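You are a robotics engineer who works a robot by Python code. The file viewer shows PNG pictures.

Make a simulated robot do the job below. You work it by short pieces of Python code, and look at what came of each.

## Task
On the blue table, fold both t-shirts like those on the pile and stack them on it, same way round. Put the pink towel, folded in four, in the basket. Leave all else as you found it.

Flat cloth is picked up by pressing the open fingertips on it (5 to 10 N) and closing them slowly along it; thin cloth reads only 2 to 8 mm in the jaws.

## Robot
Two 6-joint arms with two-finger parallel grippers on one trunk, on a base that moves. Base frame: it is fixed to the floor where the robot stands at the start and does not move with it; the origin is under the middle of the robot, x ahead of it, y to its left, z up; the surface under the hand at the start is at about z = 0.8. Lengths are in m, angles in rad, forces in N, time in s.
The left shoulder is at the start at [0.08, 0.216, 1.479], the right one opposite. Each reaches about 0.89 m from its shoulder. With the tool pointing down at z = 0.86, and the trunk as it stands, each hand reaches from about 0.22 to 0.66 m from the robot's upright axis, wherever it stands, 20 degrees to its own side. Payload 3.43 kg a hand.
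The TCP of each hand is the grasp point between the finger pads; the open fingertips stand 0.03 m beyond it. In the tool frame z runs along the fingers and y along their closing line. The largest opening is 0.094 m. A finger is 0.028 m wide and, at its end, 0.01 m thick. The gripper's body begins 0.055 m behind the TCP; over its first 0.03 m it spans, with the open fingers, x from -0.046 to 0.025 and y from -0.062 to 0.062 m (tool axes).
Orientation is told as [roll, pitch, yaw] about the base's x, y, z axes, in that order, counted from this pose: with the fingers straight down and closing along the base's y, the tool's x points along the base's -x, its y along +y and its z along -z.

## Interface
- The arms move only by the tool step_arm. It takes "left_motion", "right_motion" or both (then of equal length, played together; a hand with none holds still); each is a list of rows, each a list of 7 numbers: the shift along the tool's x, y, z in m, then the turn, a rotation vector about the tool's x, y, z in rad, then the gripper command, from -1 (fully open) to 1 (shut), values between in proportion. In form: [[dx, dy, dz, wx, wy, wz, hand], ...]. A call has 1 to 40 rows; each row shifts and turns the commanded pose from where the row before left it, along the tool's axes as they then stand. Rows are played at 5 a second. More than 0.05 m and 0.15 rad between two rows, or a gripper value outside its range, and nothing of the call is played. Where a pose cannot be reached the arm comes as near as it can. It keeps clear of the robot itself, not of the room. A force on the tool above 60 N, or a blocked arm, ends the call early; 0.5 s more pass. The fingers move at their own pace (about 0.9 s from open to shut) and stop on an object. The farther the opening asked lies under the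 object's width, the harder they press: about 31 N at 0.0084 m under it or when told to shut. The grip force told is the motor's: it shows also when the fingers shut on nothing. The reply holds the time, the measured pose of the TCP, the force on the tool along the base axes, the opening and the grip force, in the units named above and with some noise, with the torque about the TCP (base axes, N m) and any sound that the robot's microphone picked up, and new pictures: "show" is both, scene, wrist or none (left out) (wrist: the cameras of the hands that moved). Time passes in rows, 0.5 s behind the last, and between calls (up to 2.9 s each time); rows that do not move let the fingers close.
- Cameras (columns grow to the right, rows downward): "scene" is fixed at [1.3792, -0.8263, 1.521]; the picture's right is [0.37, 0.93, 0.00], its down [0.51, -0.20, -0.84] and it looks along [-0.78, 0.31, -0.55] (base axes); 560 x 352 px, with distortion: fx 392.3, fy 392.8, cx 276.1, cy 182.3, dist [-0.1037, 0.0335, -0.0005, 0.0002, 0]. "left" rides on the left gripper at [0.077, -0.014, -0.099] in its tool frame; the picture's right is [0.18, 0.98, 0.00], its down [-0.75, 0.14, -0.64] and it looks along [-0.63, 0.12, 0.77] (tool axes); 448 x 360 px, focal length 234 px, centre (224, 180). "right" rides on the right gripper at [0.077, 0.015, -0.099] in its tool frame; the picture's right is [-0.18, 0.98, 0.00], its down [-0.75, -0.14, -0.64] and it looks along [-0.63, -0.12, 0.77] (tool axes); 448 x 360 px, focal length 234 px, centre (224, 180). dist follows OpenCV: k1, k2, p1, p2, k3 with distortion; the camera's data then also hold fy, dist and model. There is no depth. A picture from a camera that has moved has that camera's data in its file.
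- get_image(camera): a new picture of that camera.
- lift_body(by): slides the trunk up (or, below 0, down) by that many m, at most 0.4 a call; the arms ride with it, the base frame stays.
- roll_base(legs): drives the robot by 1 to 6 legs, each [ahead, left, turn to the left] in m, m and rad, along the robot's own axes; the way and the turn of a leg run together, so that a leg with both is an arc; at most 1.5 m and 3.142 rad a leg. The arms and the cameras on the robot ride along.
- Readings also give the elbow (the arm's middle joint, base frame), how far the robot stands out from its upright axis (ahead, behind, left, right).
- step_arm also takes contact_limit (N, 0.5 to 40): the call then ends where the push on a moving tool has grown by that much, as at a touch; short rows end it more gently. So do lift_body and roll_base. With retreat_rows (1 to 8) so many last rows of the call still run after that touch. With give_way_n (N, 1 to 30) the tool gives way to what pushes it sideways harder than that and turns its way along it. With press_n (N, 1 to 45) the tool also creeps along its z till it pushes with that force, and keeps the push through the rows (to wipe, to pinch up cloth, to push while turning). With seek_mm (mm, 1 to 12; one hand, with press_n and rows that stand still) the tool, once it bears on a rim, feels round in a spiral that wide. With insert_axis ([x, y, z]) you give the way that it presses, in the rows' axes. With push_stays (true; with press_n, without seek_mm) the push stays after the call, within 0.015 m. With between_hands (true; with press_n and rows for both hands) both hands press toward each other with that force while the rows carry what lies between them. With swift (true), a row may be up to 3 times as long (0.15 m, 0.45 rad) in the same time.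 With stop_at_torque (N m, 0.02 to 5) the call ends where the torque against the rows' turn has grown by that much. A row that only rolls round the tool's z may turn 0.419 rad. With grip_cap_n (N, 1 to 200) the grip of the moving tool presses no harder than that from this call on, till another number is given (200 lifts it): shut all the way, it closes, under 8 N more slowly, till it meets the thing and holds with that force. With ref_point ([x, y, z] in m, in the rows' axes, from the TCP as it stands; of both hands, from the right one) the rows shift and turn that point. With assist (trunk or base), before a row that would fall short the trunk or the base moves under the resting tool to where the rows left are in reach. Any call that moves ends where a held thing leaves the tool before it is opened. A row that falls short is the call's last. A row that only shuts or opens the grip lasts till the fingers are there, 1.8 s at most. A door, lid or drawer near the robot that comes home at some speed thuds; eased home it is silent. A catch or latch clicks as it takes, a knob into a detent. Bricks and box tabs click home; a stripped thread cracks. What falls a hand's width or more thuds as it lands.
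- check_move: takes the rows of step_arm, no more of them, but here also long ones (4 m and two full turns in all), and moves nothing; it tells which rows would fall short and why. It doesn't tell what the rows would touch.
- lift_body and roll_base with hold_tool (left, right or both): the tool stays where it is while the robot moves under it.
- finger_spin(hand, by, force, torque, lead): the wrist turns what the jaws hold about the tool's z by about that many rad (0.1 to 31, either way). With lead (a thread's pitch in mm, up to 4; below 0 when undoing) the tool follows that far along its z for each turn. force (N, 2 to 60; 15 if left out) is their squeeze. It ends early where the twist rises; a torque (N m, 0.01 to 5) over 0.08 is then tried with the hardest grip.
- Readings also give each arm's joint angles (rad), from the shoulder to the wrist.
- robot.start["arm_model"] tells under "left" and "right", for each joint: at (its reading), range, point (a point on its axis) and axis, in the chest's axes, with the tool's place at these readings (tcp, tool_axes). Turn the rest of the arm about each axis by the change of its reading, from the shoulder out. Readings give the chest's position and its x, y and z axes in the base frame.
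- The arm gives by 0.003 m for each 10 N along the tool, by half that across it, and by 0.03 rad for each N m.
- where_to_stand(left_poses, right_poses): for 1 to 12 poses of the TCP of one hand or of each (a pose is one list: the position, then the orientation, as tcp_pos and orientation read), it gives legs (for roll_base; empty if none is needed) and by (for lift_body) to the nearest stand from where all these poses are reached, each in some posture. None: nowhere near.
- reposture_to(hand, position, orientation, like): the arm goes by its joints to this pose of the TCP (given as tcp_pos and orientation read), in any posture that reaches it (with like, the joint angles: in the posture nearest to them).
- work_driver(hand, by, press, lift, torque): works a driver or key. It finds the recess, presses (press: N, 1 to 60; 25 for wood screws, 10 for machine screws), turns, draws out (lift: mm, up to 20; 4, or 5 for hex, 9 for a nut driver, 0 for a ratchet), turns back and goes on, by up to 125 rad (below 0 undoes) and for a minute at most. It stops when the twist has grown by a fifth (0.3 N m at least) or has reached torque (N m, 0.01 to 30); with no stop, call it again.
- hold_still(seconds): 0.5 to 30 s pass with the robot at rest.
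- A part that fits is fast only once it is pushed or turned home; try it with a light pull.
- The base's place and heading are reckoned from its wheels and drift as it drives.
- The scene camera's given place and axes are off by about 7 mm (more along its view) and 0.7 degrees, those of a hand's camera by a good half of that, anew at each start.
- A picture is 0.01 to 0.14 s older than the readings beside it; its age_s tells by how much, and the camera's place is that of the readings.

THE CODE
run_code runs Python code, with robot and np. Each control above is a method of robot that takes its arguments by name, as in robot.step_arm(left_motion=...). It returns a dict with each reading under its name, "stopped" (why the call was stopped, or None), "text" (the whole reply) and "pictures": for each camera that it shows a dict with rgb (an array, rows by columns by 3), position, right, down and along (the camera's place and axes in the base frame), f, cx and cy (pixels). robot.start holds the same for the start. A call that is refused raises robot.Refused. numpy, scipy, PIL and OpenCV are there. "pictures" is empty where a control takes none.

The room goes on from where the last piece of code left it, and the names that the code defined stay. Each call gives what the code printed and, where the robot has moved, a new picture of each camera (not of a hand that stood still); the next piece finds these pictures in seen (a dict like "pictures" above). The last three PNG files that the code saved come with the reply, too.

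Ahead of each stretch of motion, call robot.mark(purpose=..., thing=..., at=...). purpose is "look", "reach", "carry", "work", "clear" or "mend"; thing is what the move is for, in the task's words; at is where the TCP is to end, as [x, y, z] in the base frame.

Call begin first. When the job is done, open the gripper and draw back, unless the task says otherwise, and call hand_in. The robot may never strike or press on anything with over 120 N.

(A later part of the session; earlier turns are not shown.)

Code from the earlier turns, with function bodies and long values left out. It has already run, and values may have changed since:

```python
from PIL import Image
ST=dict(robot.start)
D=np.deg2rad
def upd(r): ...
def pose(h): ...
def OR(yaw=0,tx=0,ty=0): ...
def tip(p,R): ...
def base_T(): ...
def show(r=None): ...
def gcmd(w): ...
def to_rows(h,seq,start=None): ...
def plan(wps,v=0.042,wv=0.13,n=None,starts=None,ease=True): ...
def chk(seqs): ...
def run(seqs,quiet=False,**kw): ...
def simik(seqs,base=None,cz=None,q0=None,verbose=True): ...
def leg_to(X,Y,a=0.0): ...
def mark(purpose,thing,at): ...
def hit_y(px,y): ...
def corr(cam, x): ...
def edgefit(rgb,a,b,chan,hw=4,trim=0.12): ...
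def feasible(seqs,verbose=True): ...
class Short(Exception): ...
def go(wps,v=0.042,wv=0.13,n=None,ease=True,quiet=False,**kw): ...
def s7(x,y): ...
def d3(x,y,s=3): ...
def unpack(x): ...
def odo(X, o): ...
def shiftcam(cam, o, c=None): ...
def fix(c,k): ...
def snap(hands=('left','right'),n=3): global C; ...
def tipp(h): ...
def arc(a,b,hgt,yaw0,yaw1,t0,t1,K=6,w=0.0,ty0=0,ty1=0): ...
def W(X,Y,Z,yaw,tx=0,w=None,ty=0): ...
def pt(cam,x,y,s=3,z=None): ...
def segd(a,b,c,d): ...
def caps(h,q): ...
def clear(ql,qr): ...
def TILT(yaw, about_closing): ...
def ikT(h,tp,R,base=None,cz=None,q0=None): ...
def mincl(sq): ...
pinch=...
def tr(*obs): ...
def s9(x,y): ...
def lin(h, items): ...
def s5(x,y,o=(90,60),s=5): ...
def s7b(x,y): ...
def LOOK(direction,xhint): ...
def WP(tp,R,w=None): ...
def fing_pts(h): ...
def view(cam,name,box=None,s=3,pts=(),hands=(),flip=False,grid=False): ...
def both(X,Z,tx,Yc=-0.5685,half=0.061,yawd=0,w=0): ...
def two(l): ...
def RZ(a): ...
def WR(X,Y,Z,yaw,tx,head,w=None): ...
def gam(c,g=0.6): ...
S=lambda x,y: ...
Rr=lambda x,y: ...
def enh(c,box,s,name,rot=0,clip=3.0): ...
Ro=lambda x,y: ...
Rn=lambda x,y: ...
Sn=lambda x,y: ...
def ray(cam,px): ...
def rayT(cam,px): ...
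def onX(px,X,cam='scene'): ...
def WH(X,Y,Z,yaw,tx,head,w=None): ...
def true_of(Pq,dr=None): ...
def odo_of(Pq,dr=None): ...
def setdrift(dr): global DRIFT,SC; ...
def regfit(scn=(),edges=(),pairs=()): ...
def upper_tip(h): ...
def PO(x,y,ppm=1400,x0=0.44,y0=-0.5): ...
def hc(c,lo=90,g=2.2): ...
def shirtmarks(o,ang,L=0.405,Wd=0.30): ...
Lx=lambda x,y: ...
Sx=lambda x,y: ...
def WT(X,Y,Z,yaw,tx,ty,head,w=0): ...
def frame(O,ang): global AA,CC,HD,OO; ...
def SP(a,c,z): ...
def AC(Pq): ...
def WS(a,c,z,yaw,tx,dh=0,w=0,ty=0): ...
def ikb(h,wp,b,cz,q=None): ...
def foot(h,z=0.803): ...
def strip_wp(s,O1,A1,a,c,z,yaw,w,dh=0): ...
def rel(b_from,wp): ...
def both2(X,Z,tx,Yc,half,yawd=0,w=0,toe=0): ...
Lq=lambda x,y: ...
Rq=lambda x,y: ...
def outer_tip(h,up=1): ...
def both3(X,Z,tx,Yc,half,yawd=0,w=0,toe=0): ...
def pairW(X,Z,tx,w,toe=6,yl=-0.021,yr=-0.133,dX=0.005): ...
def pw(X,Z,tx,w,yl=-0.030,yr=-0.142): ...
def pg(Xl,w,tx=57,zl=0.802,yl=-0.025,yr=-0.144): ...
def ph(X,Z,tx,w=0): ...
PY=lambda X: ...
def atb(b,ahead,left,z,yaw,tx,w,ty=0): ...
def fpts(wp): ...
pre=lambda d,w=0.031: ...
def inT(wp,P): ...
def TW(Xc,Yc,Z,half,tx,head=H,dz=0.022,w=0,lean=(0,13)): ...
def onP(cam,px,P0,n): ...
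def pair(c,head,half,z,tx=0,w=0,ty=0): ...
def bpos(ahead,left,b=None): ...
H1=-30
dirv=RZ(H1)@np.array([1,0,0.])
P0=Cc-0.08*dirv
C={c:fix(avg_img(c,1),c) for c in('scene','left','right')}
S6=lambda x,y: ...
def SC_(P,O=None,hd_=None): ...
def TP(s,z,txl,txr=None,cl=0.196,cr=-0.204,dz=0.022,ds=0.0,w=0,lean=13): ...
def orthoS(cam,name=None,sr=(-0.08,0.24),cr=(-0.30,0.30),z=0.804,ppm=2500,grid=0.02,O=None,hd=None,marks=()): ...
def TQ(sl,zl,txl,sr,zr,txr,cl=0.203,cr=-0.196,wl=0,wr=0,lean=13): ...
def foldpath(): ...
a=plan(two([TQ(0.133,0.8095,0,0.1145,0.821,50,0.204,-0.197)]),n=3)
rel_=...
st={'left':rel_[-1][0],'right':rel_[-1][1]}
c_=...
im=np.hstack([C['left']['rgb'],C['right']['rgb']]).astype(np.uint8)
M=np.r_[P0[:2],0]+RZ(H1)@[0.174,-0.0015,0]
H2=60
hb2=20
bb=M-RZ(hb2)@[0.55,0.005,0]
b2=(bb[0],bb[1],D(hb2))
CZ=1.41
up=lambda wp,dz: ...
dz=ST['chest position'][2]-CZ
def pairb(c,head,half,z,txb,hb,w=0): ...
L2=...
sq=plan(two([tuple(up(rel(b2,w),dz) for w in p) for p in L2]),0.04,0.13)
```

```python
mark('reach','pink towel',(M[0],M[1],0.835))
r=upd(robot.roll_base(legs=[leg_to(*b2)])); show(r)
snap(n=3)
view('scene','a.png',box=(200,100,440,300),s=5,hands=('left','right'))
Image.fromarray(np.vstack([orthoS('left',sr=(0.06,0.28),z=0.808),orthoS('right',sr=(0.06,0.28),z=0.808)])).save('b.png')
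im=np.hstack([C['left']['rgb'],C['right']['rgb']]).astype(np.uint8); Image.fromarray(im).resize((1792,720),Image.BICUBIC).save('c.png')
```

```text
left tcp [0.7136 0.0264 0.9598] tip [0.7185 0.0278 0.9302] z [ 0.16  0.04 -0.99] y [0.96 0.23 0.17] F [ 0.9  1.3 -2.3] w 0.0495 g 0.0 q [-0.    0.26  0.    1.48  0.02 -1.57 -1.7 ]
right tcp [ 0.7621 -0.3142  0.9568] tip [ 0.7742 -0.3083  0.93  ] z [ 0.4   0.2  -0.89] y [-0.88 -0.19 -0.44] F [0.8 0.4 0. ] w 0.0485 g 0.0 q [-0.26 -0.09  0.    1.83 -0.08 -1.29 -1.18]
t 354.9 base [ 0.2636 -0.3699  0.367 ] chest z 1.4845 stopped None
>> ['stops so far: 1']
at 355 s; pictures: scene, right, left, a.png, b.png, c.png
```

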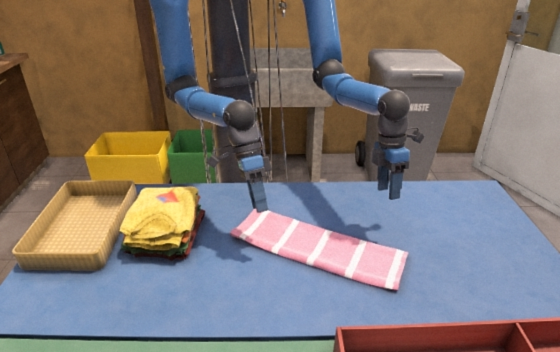

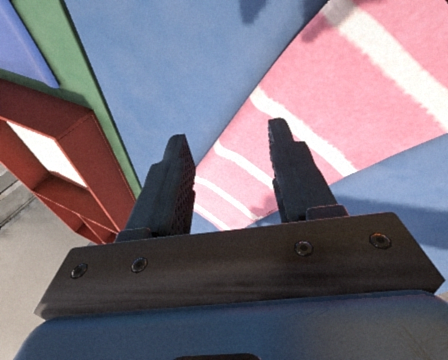

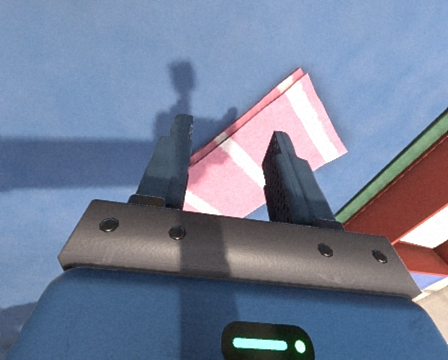

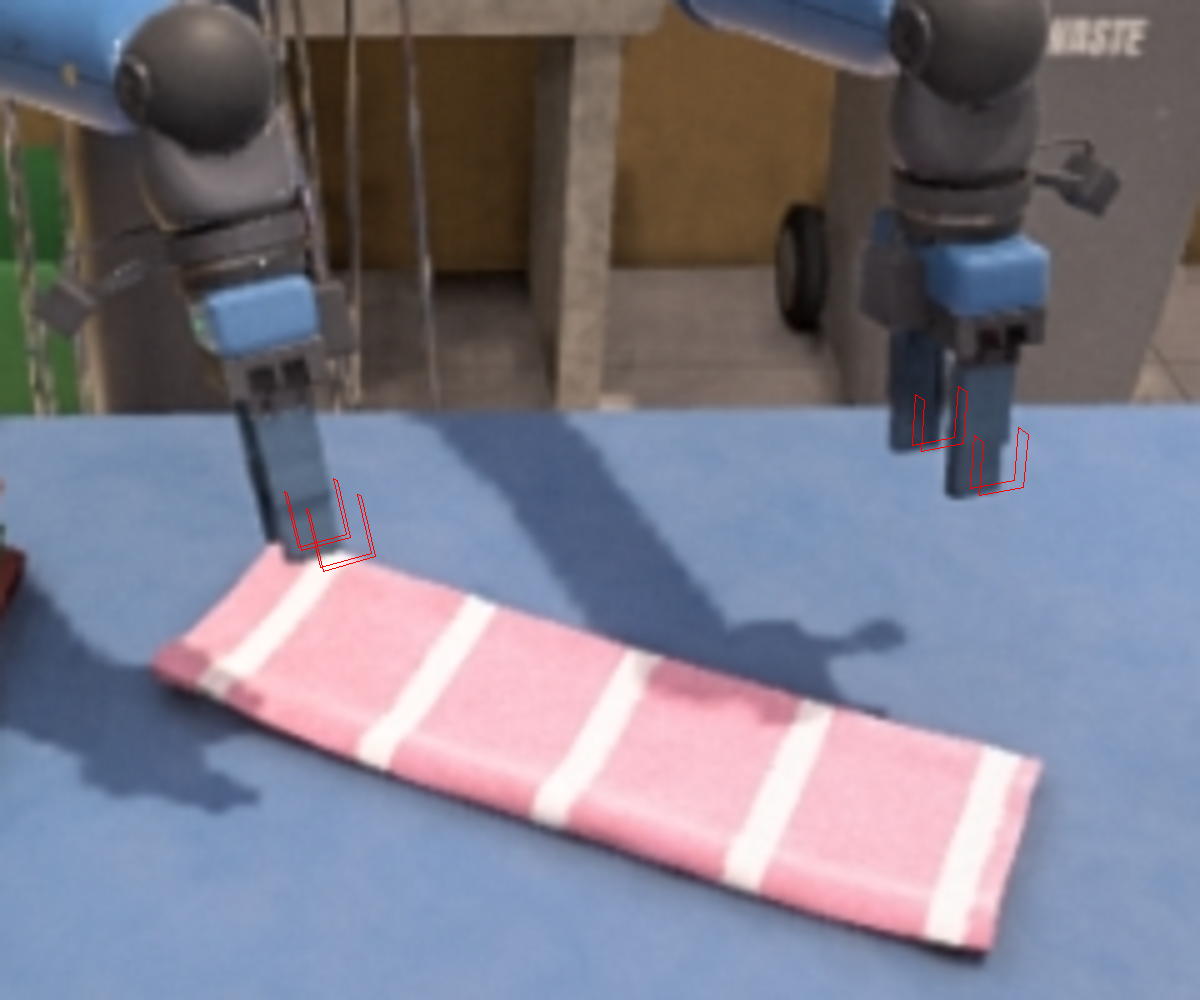

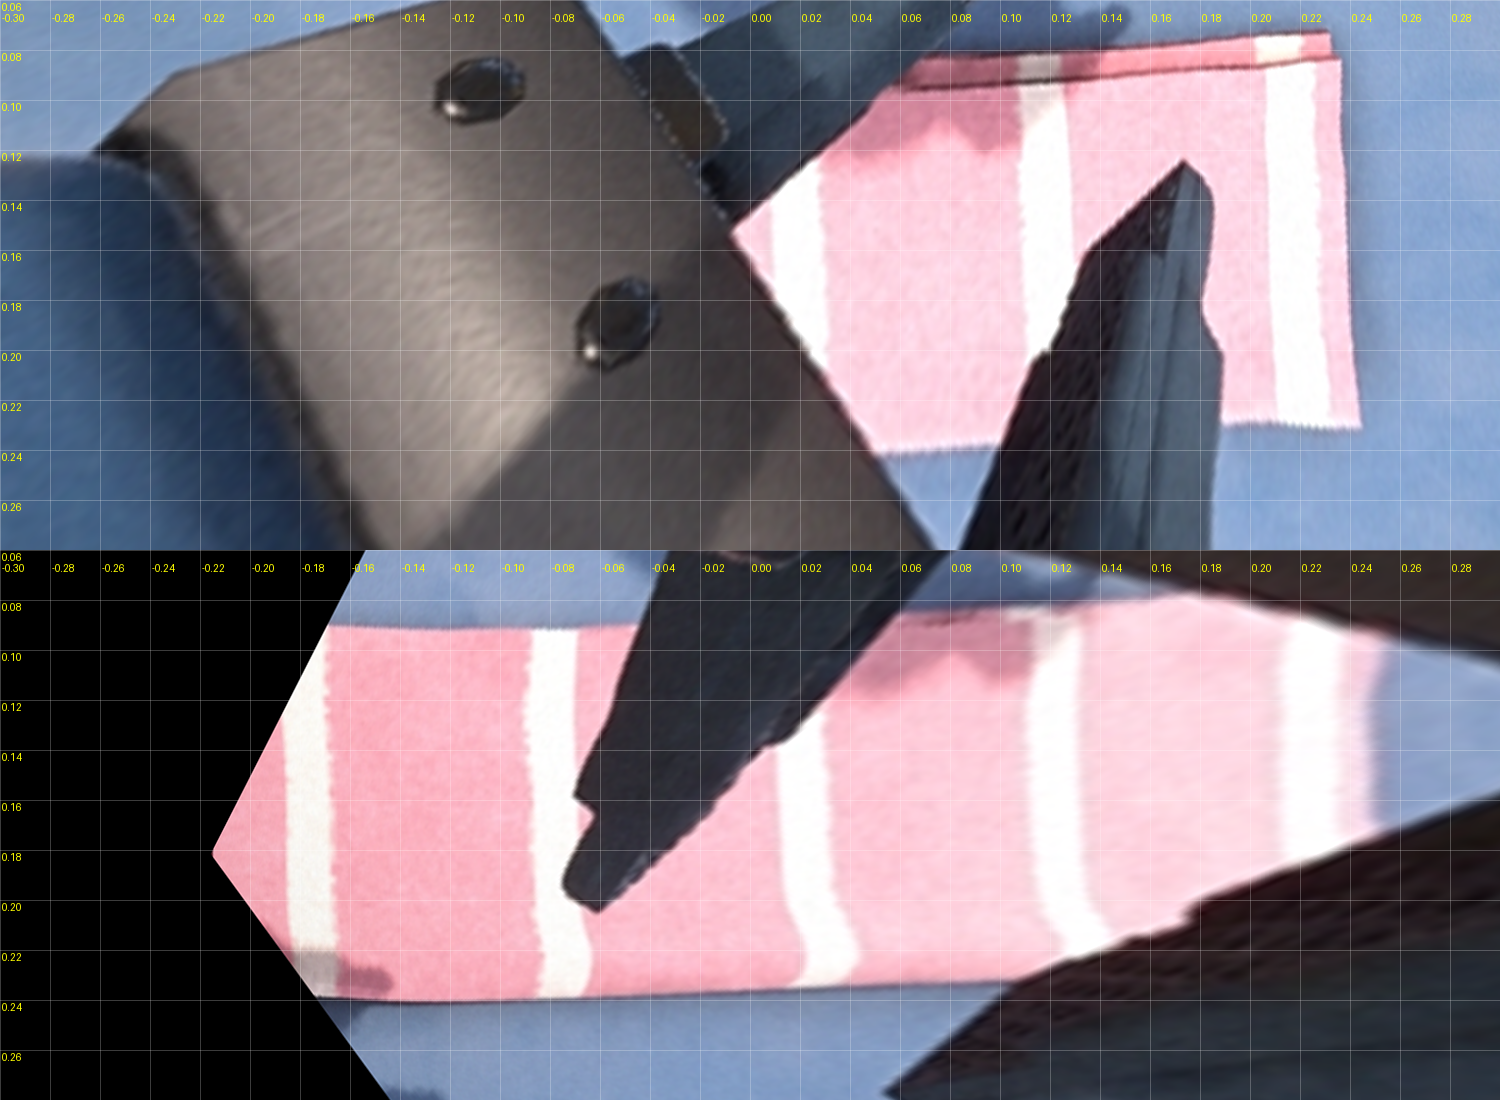

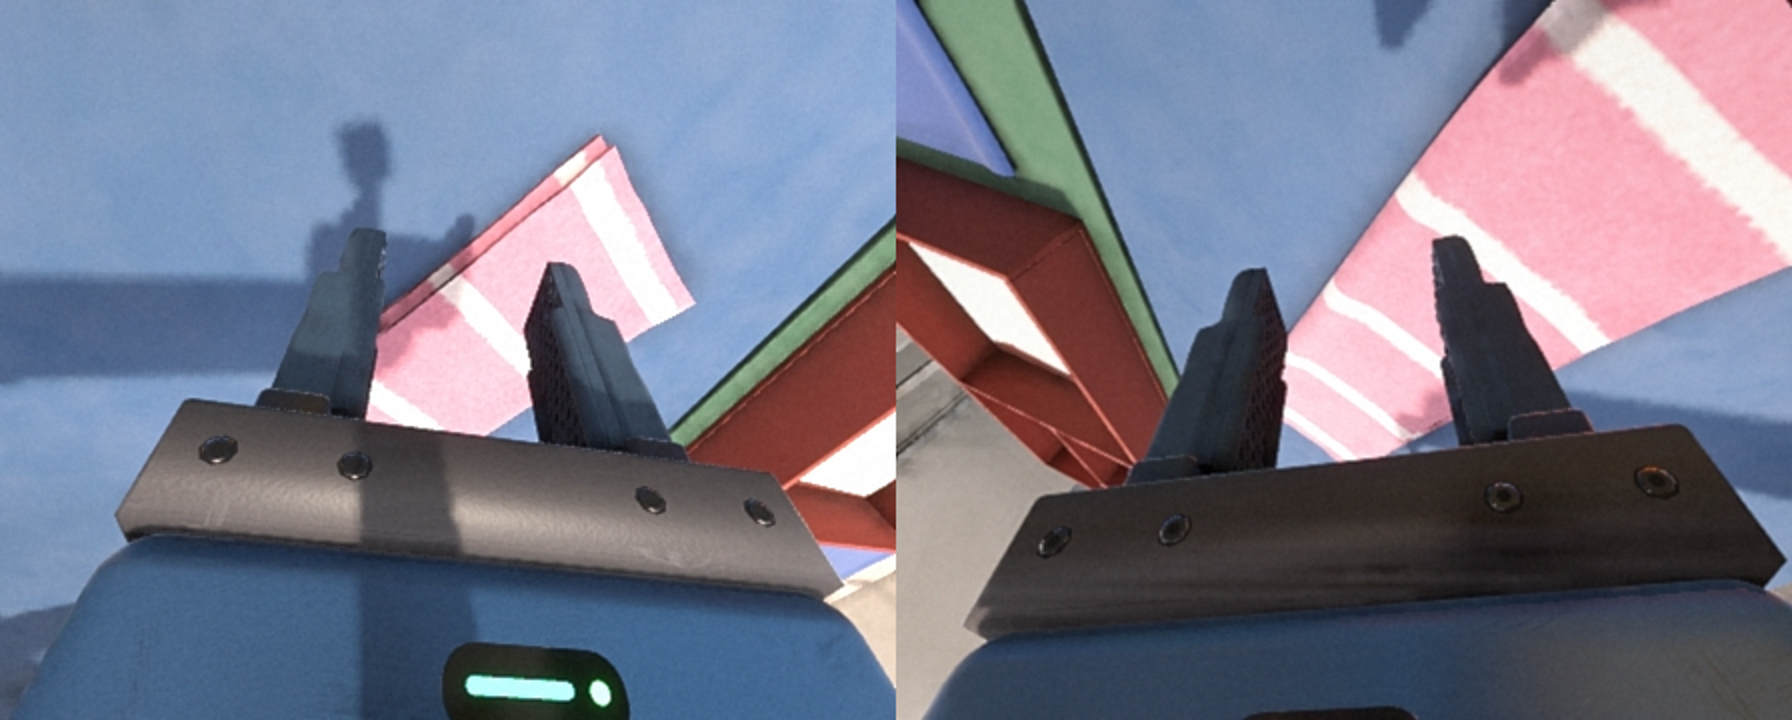

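```python
o_=np.r_[P0[:2],0]; Q=lambda s,c:o_+RZ(H1)@[s,c,0]
dr=regfit(scn=[(outer_tip('right'),np.array([200+312/5,100+556/5])),(outer_tip('left'),np.array([200+975/5,100+494/5]))],
          pairs=[(Q(0.0725,0.231),true_of(Q(0.0918,0.2225))),(Q(0.164,-0.177),true_of(Q(0.175,-0.188)))])
setdrift(dr)
M=Q(0.1635,0.0115); H2=61.3
sq=plan(two([pair(M,H2-14,0.09,0.93,5,0.054),pair(M,H2,0.059,0.918,0,0.056)]),0.035,0.13); print(len(sq['left']),mincl(sq))
mark('reach','pink towel',(M[0],M[1],0.835))
if feasible(sq):
    r=run(sq,quiet=True)
    if not r['stopped']: r=upd(robot.lift_body(by=-0.075))
    show(r)
snap(n=3)
view('scene','a.png',box=(200,100,440,300),s=5,hands=('left','right'))
mk=foot('left')+foot('right')
Image.fromarray(np.vstack([orthoS(c,sr=(0.04,0.28),cr=(-0.26,0.26),z=0.808,marks=mk) for c in('left','right')])).save('b.png')
im=np.hstack([C['left']['rgb'],C['right']['rgb']]).astype(np.uint8); Image.fromarray(im).resize((1792,720),Image.BICUBIC).save('c.png')
```

```text
[0.0179 0.0082 0.0173] [ 0.0006  0.0053  0.0009  0.0044 -0.0025 -0.0011 -0.003  -0.0002 -0.0004]
9 (np.float64(0.020228489562514357), 'fore2', 'fore2', 8)
left tcp [ 0.7261 -0.1329  0.8737] tip [ 0.7261 -0.1329  0.8437] z [ 0.  0. -1.] y [0.48 0.88 0.  ] F [ 1.3 -0.3 -1.8] w 0.0554 g 0.0 q [-0.35  0.31  0.    1.39 -0.   -1.69 -0.52]
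right tcp [ 0.8294 -0.1892  0.8739] tip [ 0.8295 -0.1891  0.8439] z [ 0.  0. -1.] y [-0.48 -0.88 -0.  ] F [ 0.9  0.2 -0.5] w 0.0545 g 0.0 q [-0.34  0.58  0.    0.96 -0.   -1.53 -1.93]
t 358.6 base [ 0.2635 -0.3697  0.367 ] chest z 1.4102 stopped None
>> ['stops so far: 1']
at 359 s; pictures: scene, right, left, a.png, b.png, c.png
```

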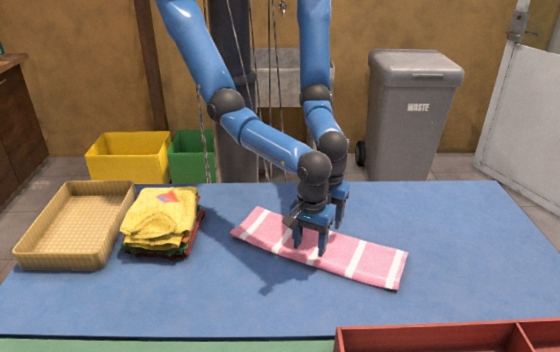

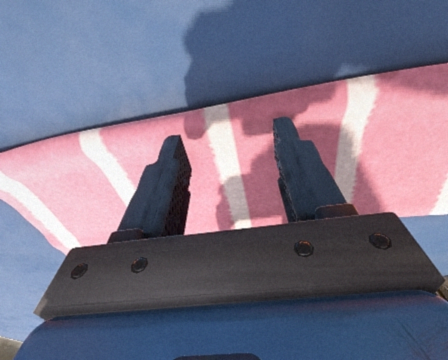

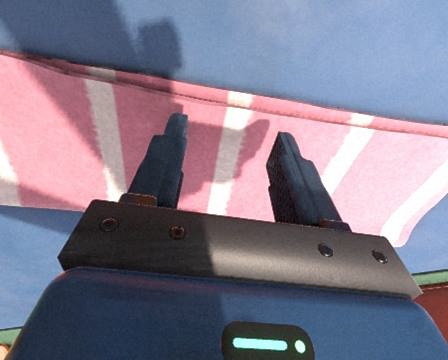

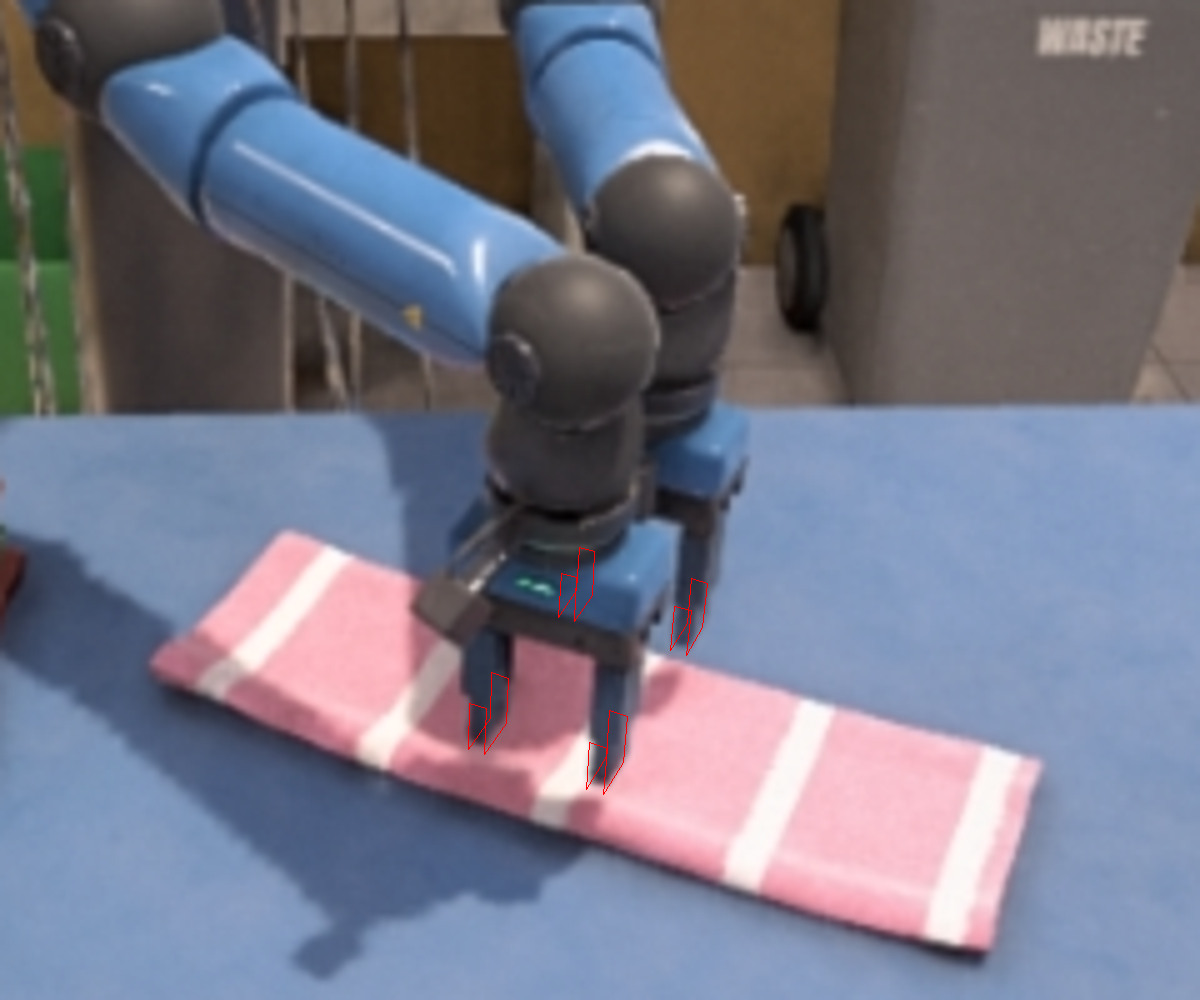

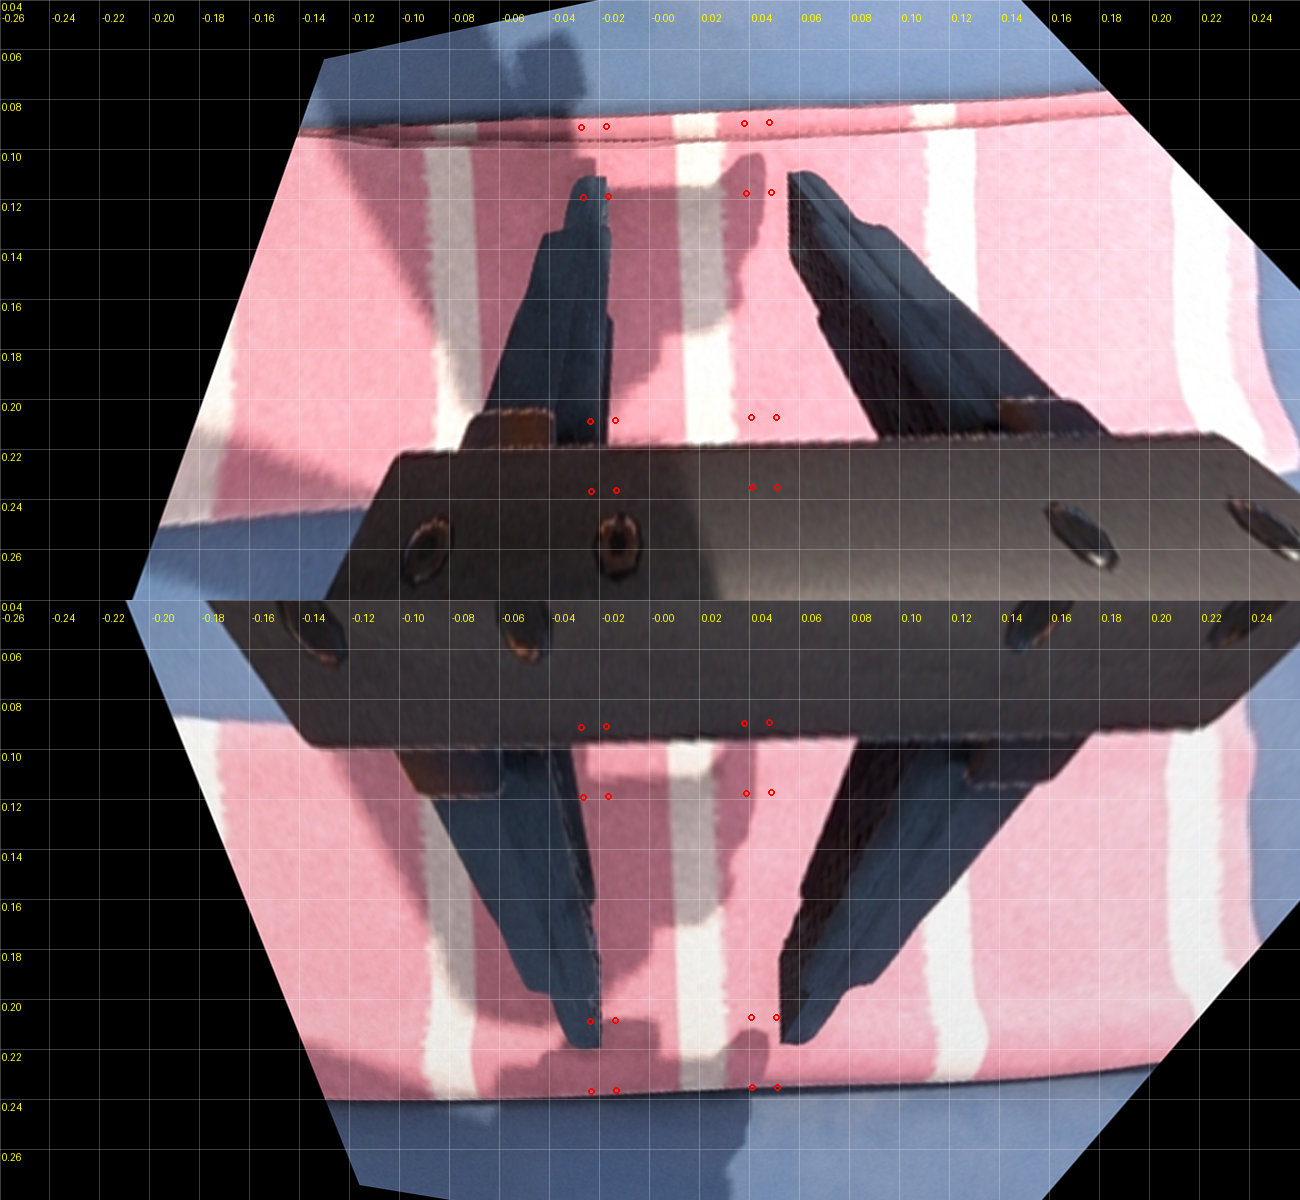

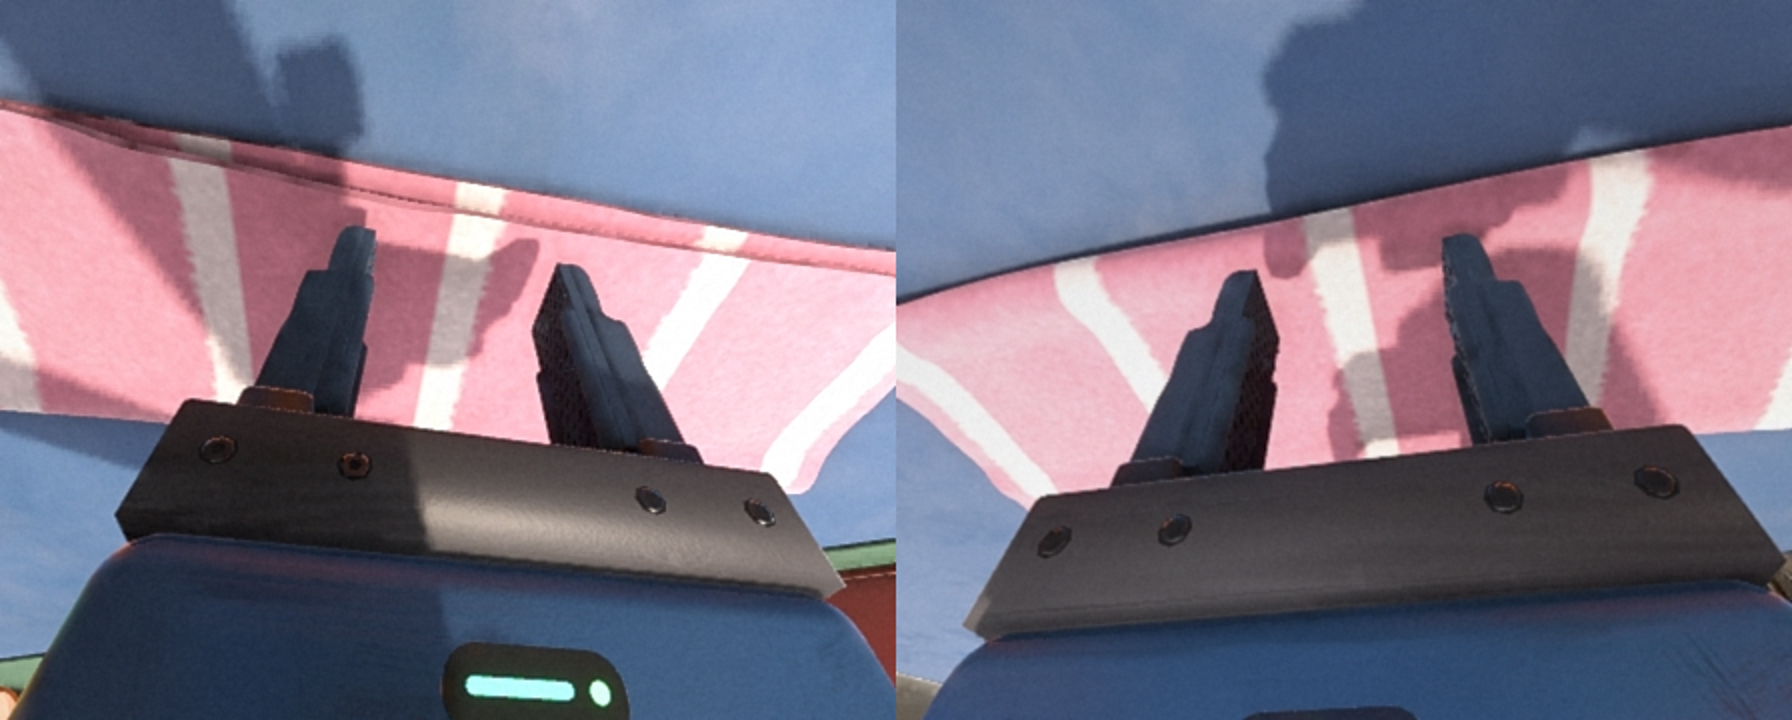

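```python
M=Q(0.166,0.012)
sq=plan(two([pair(M,H2,0.0588,0.815,0,0.056)]),0.012,0.1)
mark('reach','pink towel',(M[0],M[1],0.836))
if feasible(sq):
    r=run(sq,quiet=True)
    if not r['stopped']: r=pinch({'left':[0,0,0],'right':[0,0,0]},f=8,nclose=10,nstill=4,wend=0.016)
snap(n=2)
im=np.hstack([C['left']['rgb'],C['right']['rgb']]).astype(np.uint8); Image.fromarray(im).resize((1792,720),Image.BICUBIC).save('c.png')
view('scene','a.png',box=(200,140,440,310),s=5)
view(hc(C['left'],g=1.3),'b.png',box=(150,60,320,190),s=7)
```

```text
left tcp [ 0.7285 -0.1347  0.8372] tip [ 0.7287 -0.1347  0.8072] z [ 0.01  0.   -1.  ] y [0.48 0.88 0.  ] F [-0.2 -1.5  8.4] w 0.0092 g 31.0 q [-0.35  0.33  0.    1.24  0.   -1.57 -0.52]
right tcp [ 0.8319 -0.1901  0.837 ] tip [ 0.832 -0.19   0.807] z [ 0.  0. -1.] y [-0.48 -0.88 -0.  ] F [-0.2  0.9  7.3] w 0.0079 g 5.2 q [-0.34  0.63  0.    0.74  0.   -1.37 -1.94]
t 370.2 base [ 0.2634 -0.3697  0.367 ] chest z 1.4102 stopped None
>> ["left joints allow a turn about the tool's z of: [2.443, -3.491]", "right joints allow a turn about the tool's z of: [4.887, -1.047]", 'stops so far: 1']
at 370 s; pictures: scene, right, left, c.png, a.png, b.png
```

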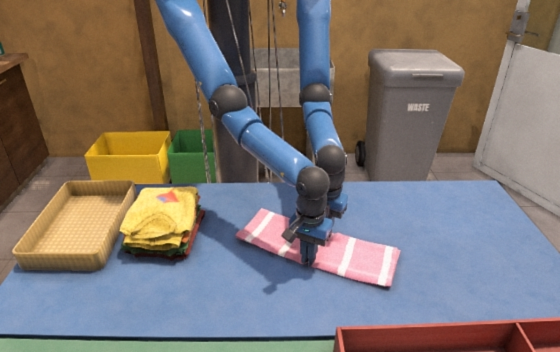

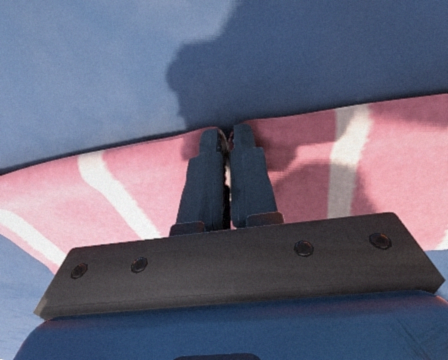

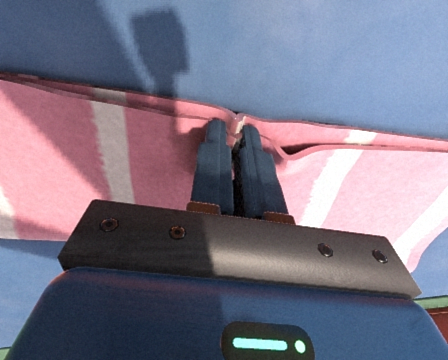

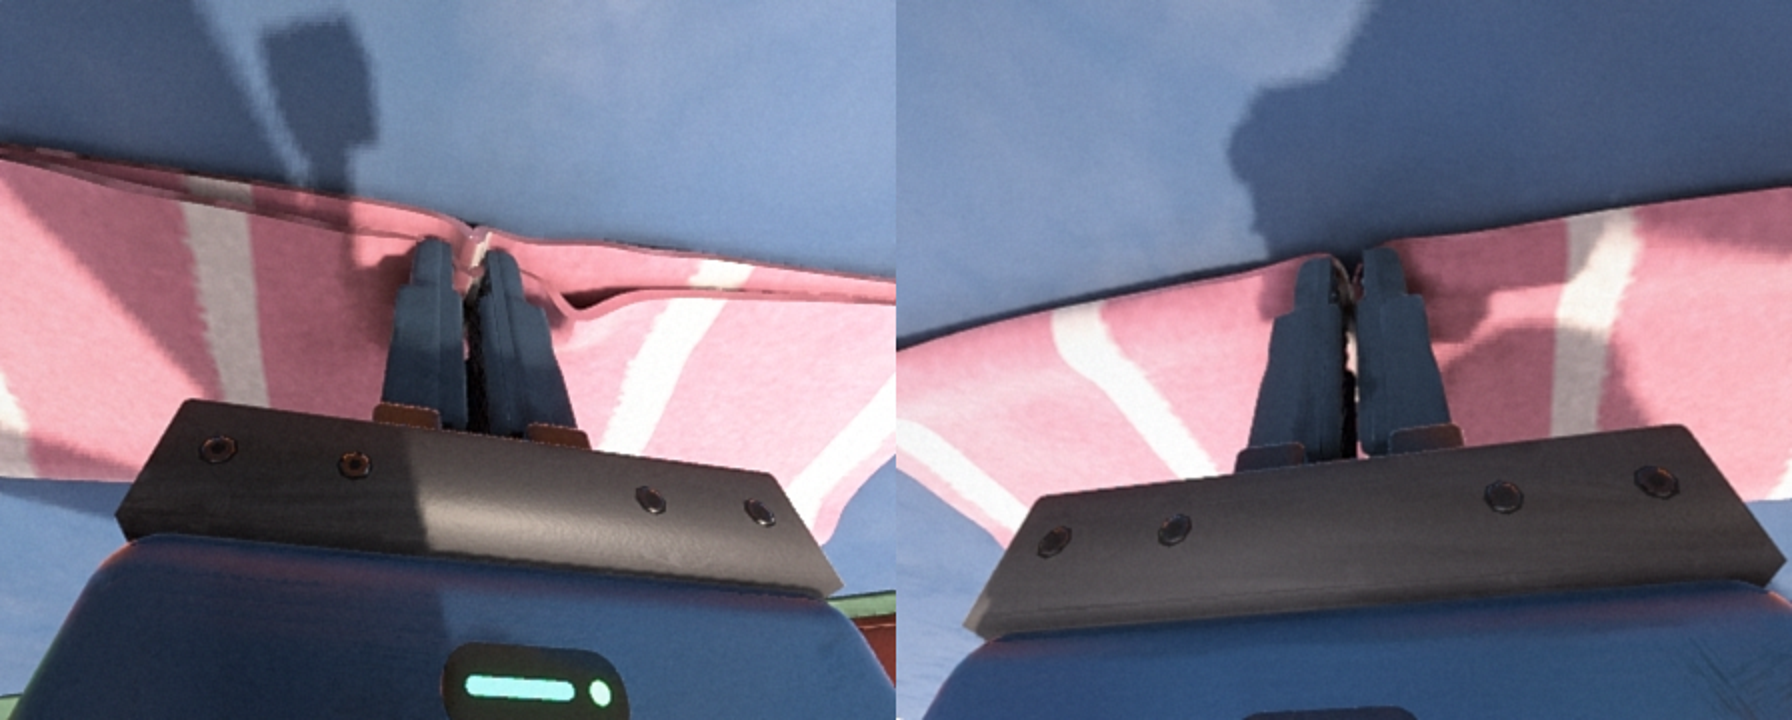

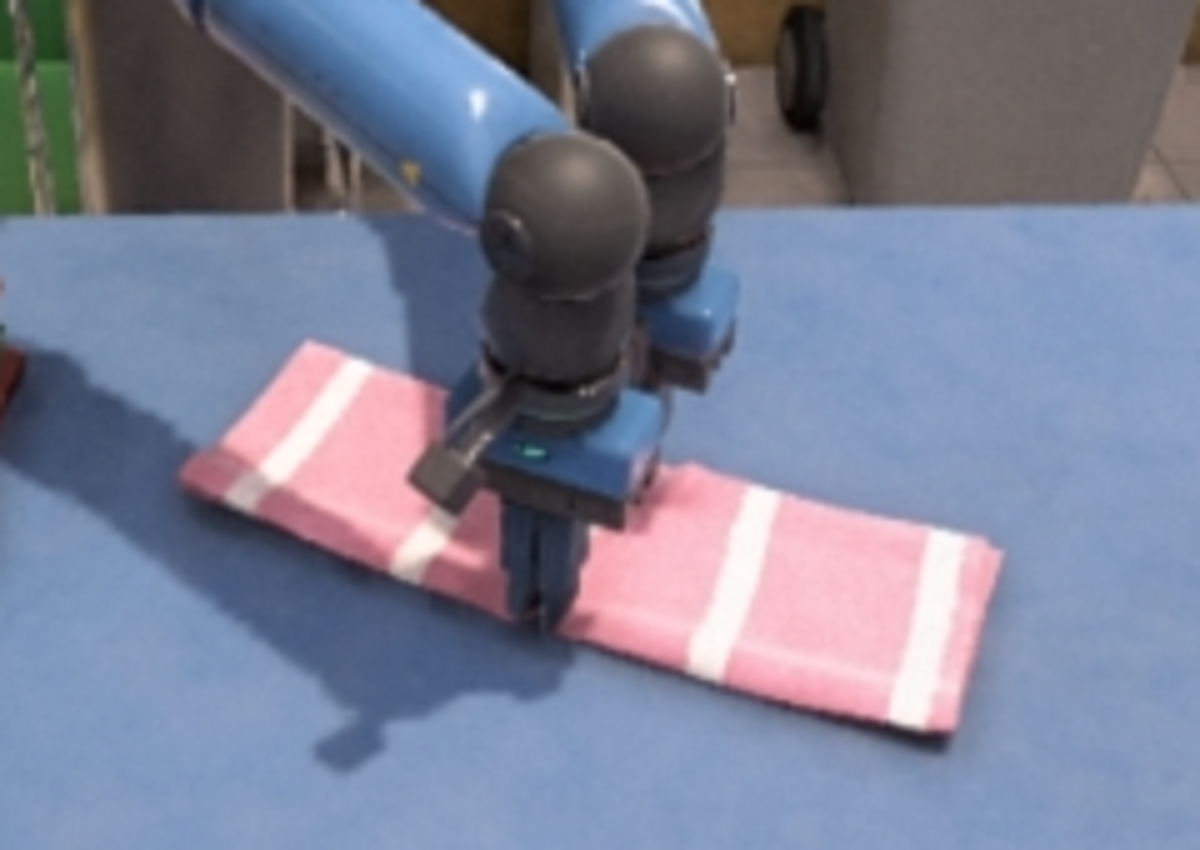

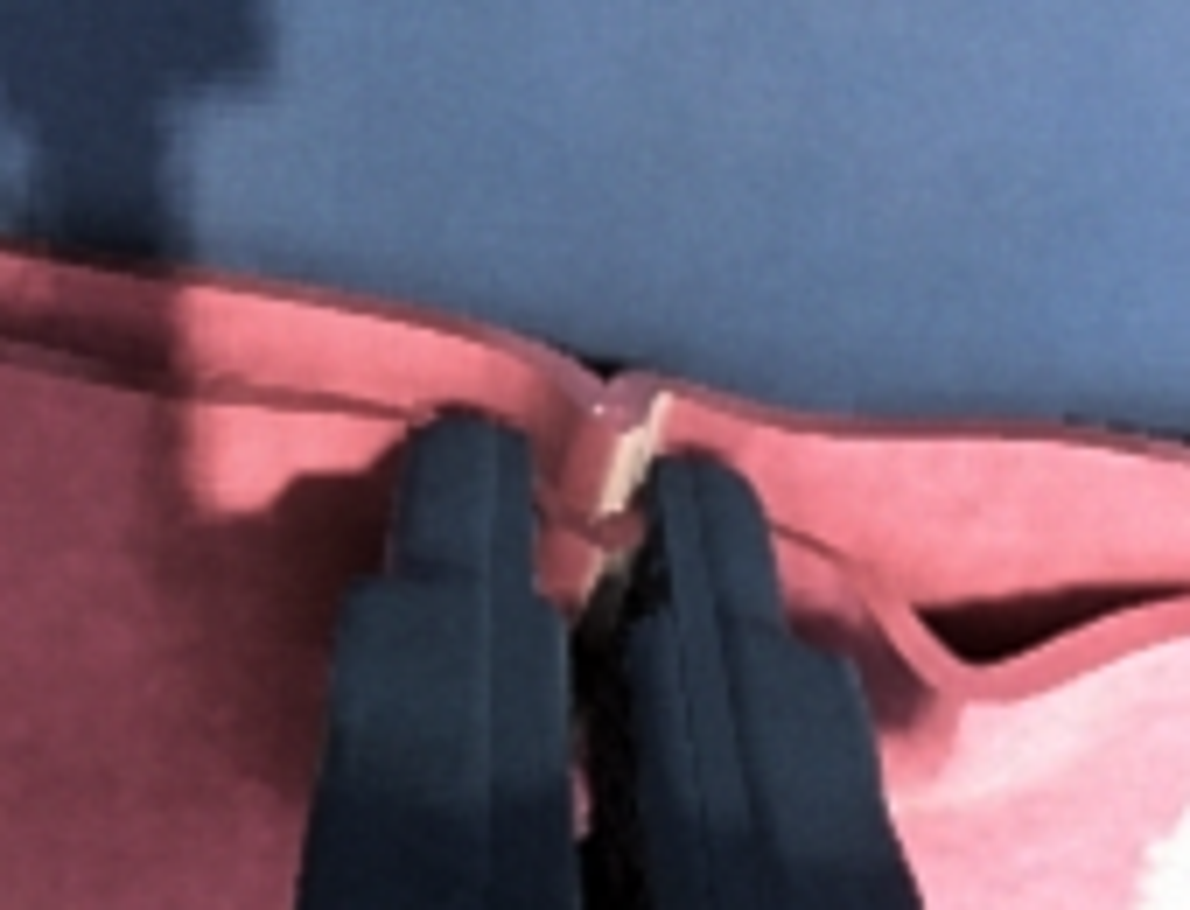

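```python
mark('work','pink towel',(M[0],M[1],1.09))
r=upd(robot.lift_body(by=0.09))
if not r['stopped']:
    sq=plan(two([pair(M,H2,0.0588,0.98,0,0),pair(M,H2,0.0588,1.025,1,0),pair(M,H2-2,0.0588,1.06,5,0)]),0.025,0.1); print(len(sq['left']),mincl(sq))
    if feasible(sq): r=run(sq)
snap(n=2)
im=np.hstack([C['left']['rgb'],C['right']['rgb']]).astype(np.uint8); Image.fromarray(im).resize((1792,720),Image.BICUBIC).save('c.png')
view('scene','a.png',box=(230,90,410,290),s=5)
```

```text
9 (np.float64(0.019775052553277092), 'fore2', 'fore2', 3)
check: left hand would fall short: row 9 (row 9: joint 5 at its end (1 is at the shoulder); short by 0.008 m and 0.017 rad; no clear posture reaches the last pose from here; it does with the base -0.071 m ahead and -0.071 to the left; it does with the tool turned by [0.157, -0.209, 0.0] rad about the base axes; with assist the robot looks for a place from which the rows are in reach)
at 372 s; pictures: scene, right, left, c.png, a.png
```

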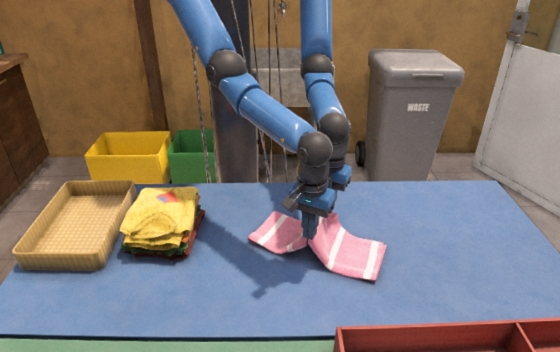

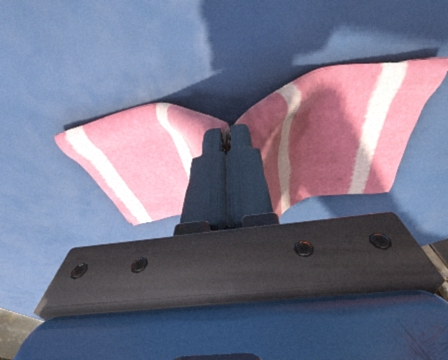

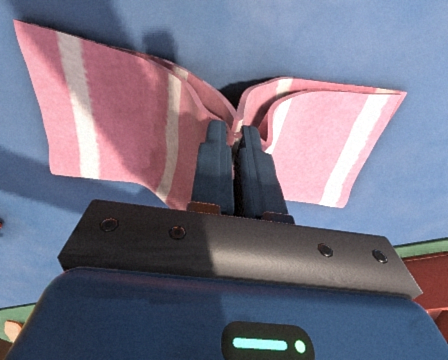

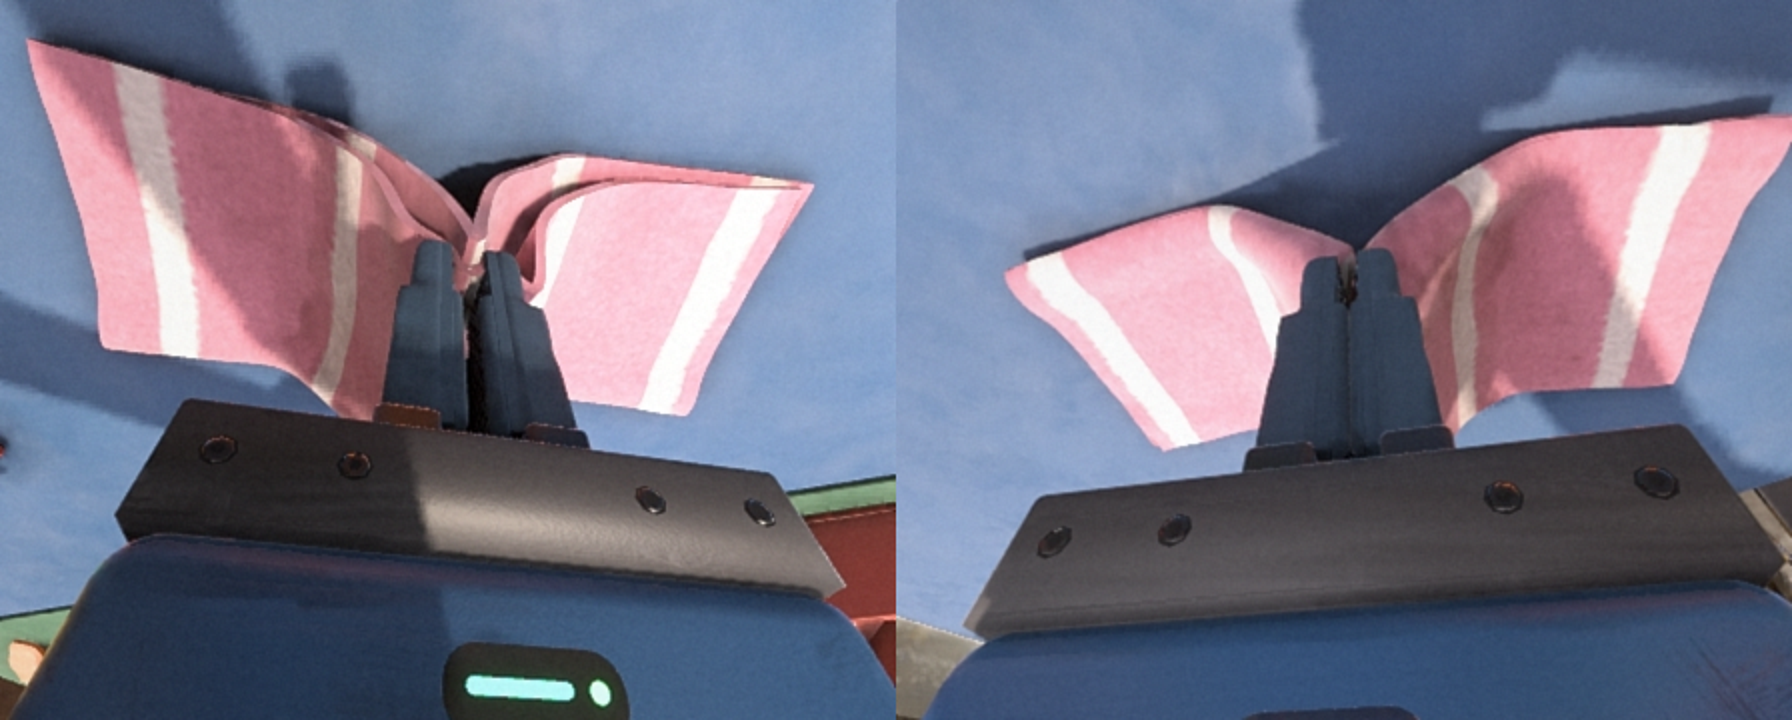

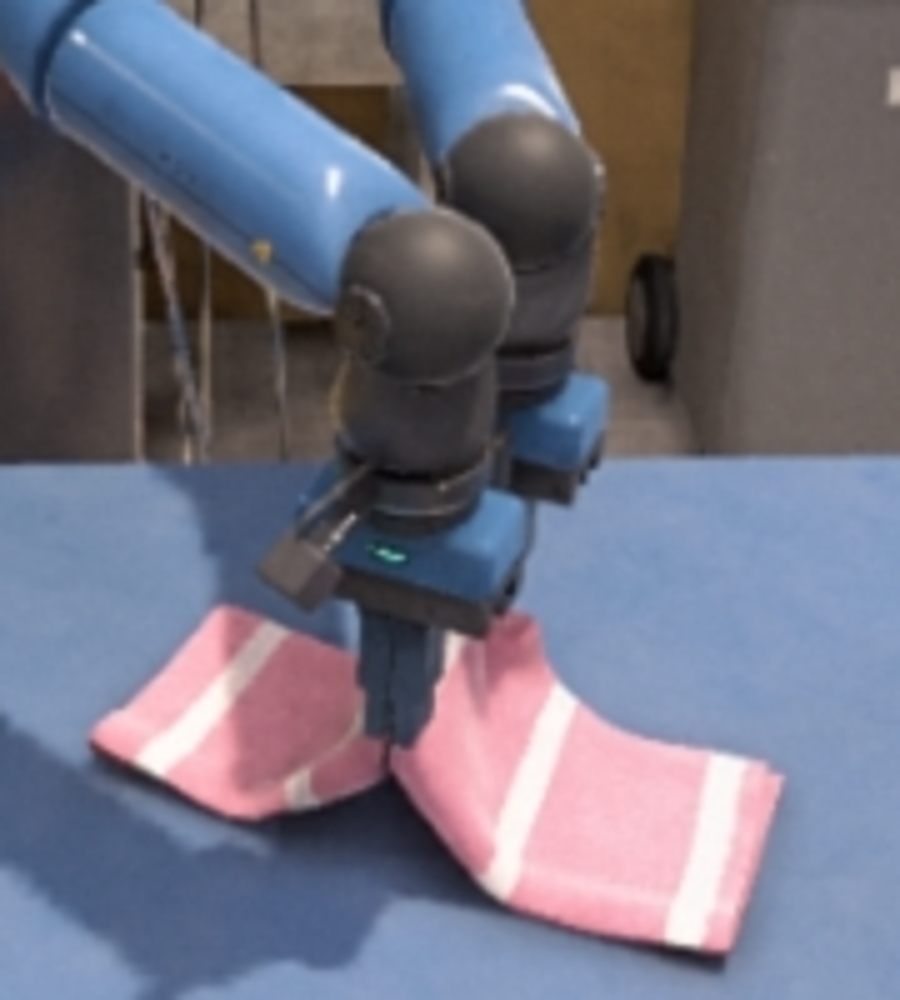

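```python
hb=np.degrees(base_T()[2]); f_=RZ(hb)@np.array([1,0,0.])
l=[pair(M,H2,0.0588,0.975,1,0),pair(M,H2-2,0.0588,1.025,7,0),pair(M+0.012*f_,H2-14,0.0588,1.07,17,0),pair(M+0.035*f_,H2-30,0.0588,1.12,27,0),pair(M+0.045*f_,hb,0.0588,1.145,30,0)]
sq=plan(two(l),0.024,0.09); print(len(sq['left']),mincl(sq))
mark('work','pink towel',tuple((M+0.03*f_)[:2])+(1.17,))
if feasible(sq): r=run(sq)
snap(n=2)
im=np.hstack([C['left']['rgb'],C['right']['rgb']]).astype(np.uint8); Image.fromarray(im).resize((1792,720),Image.BICUBIC).save('c.png')
view('scene','a.png',box=(240,60,430,270),s=5)
```

```text
16 (np.float64(0.019593920509204624), 'fore2', 'fore2', 2)
left tcp [ 0.7864 -0.0958  1.1716] tip [ 0.8004 -0.0904  1.1456] z [ 0.47  0.18 -0.87] y [0.81 0.31 0.5 ] F [ 0.9  1.  -1.3] w 0.0086 g 28.5 q [-0.35  0.36  0.    1.91 -0.18 -1.77 -1.3 ]
right tcp [ 0.8295 -0.2065  1.1712] tip [ 0.8434 -0.2011  1.1452] z [ 0.46  0.18 -0.87] y [-0.81 -0.31 -0.5 ] F [ 1.2 -0.6 -0.7] w 0.0043 g 30.5 q [-0.39  0.38  0.    1.87 -0.19 -1.76 -1.27]
t 375.7 base [ 0.2634 -0.3697  0.367 ] chest z 1.4994 stopped None
>> ["left joints allow a turn about the tool's z of: [1.571, -4.189]", "right joints allow a turn about the tool's z of: [4.189, -1.745]", 'stops so far: 1']
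at 376 s; pictures: scene, right, left, c.png, a.png
```

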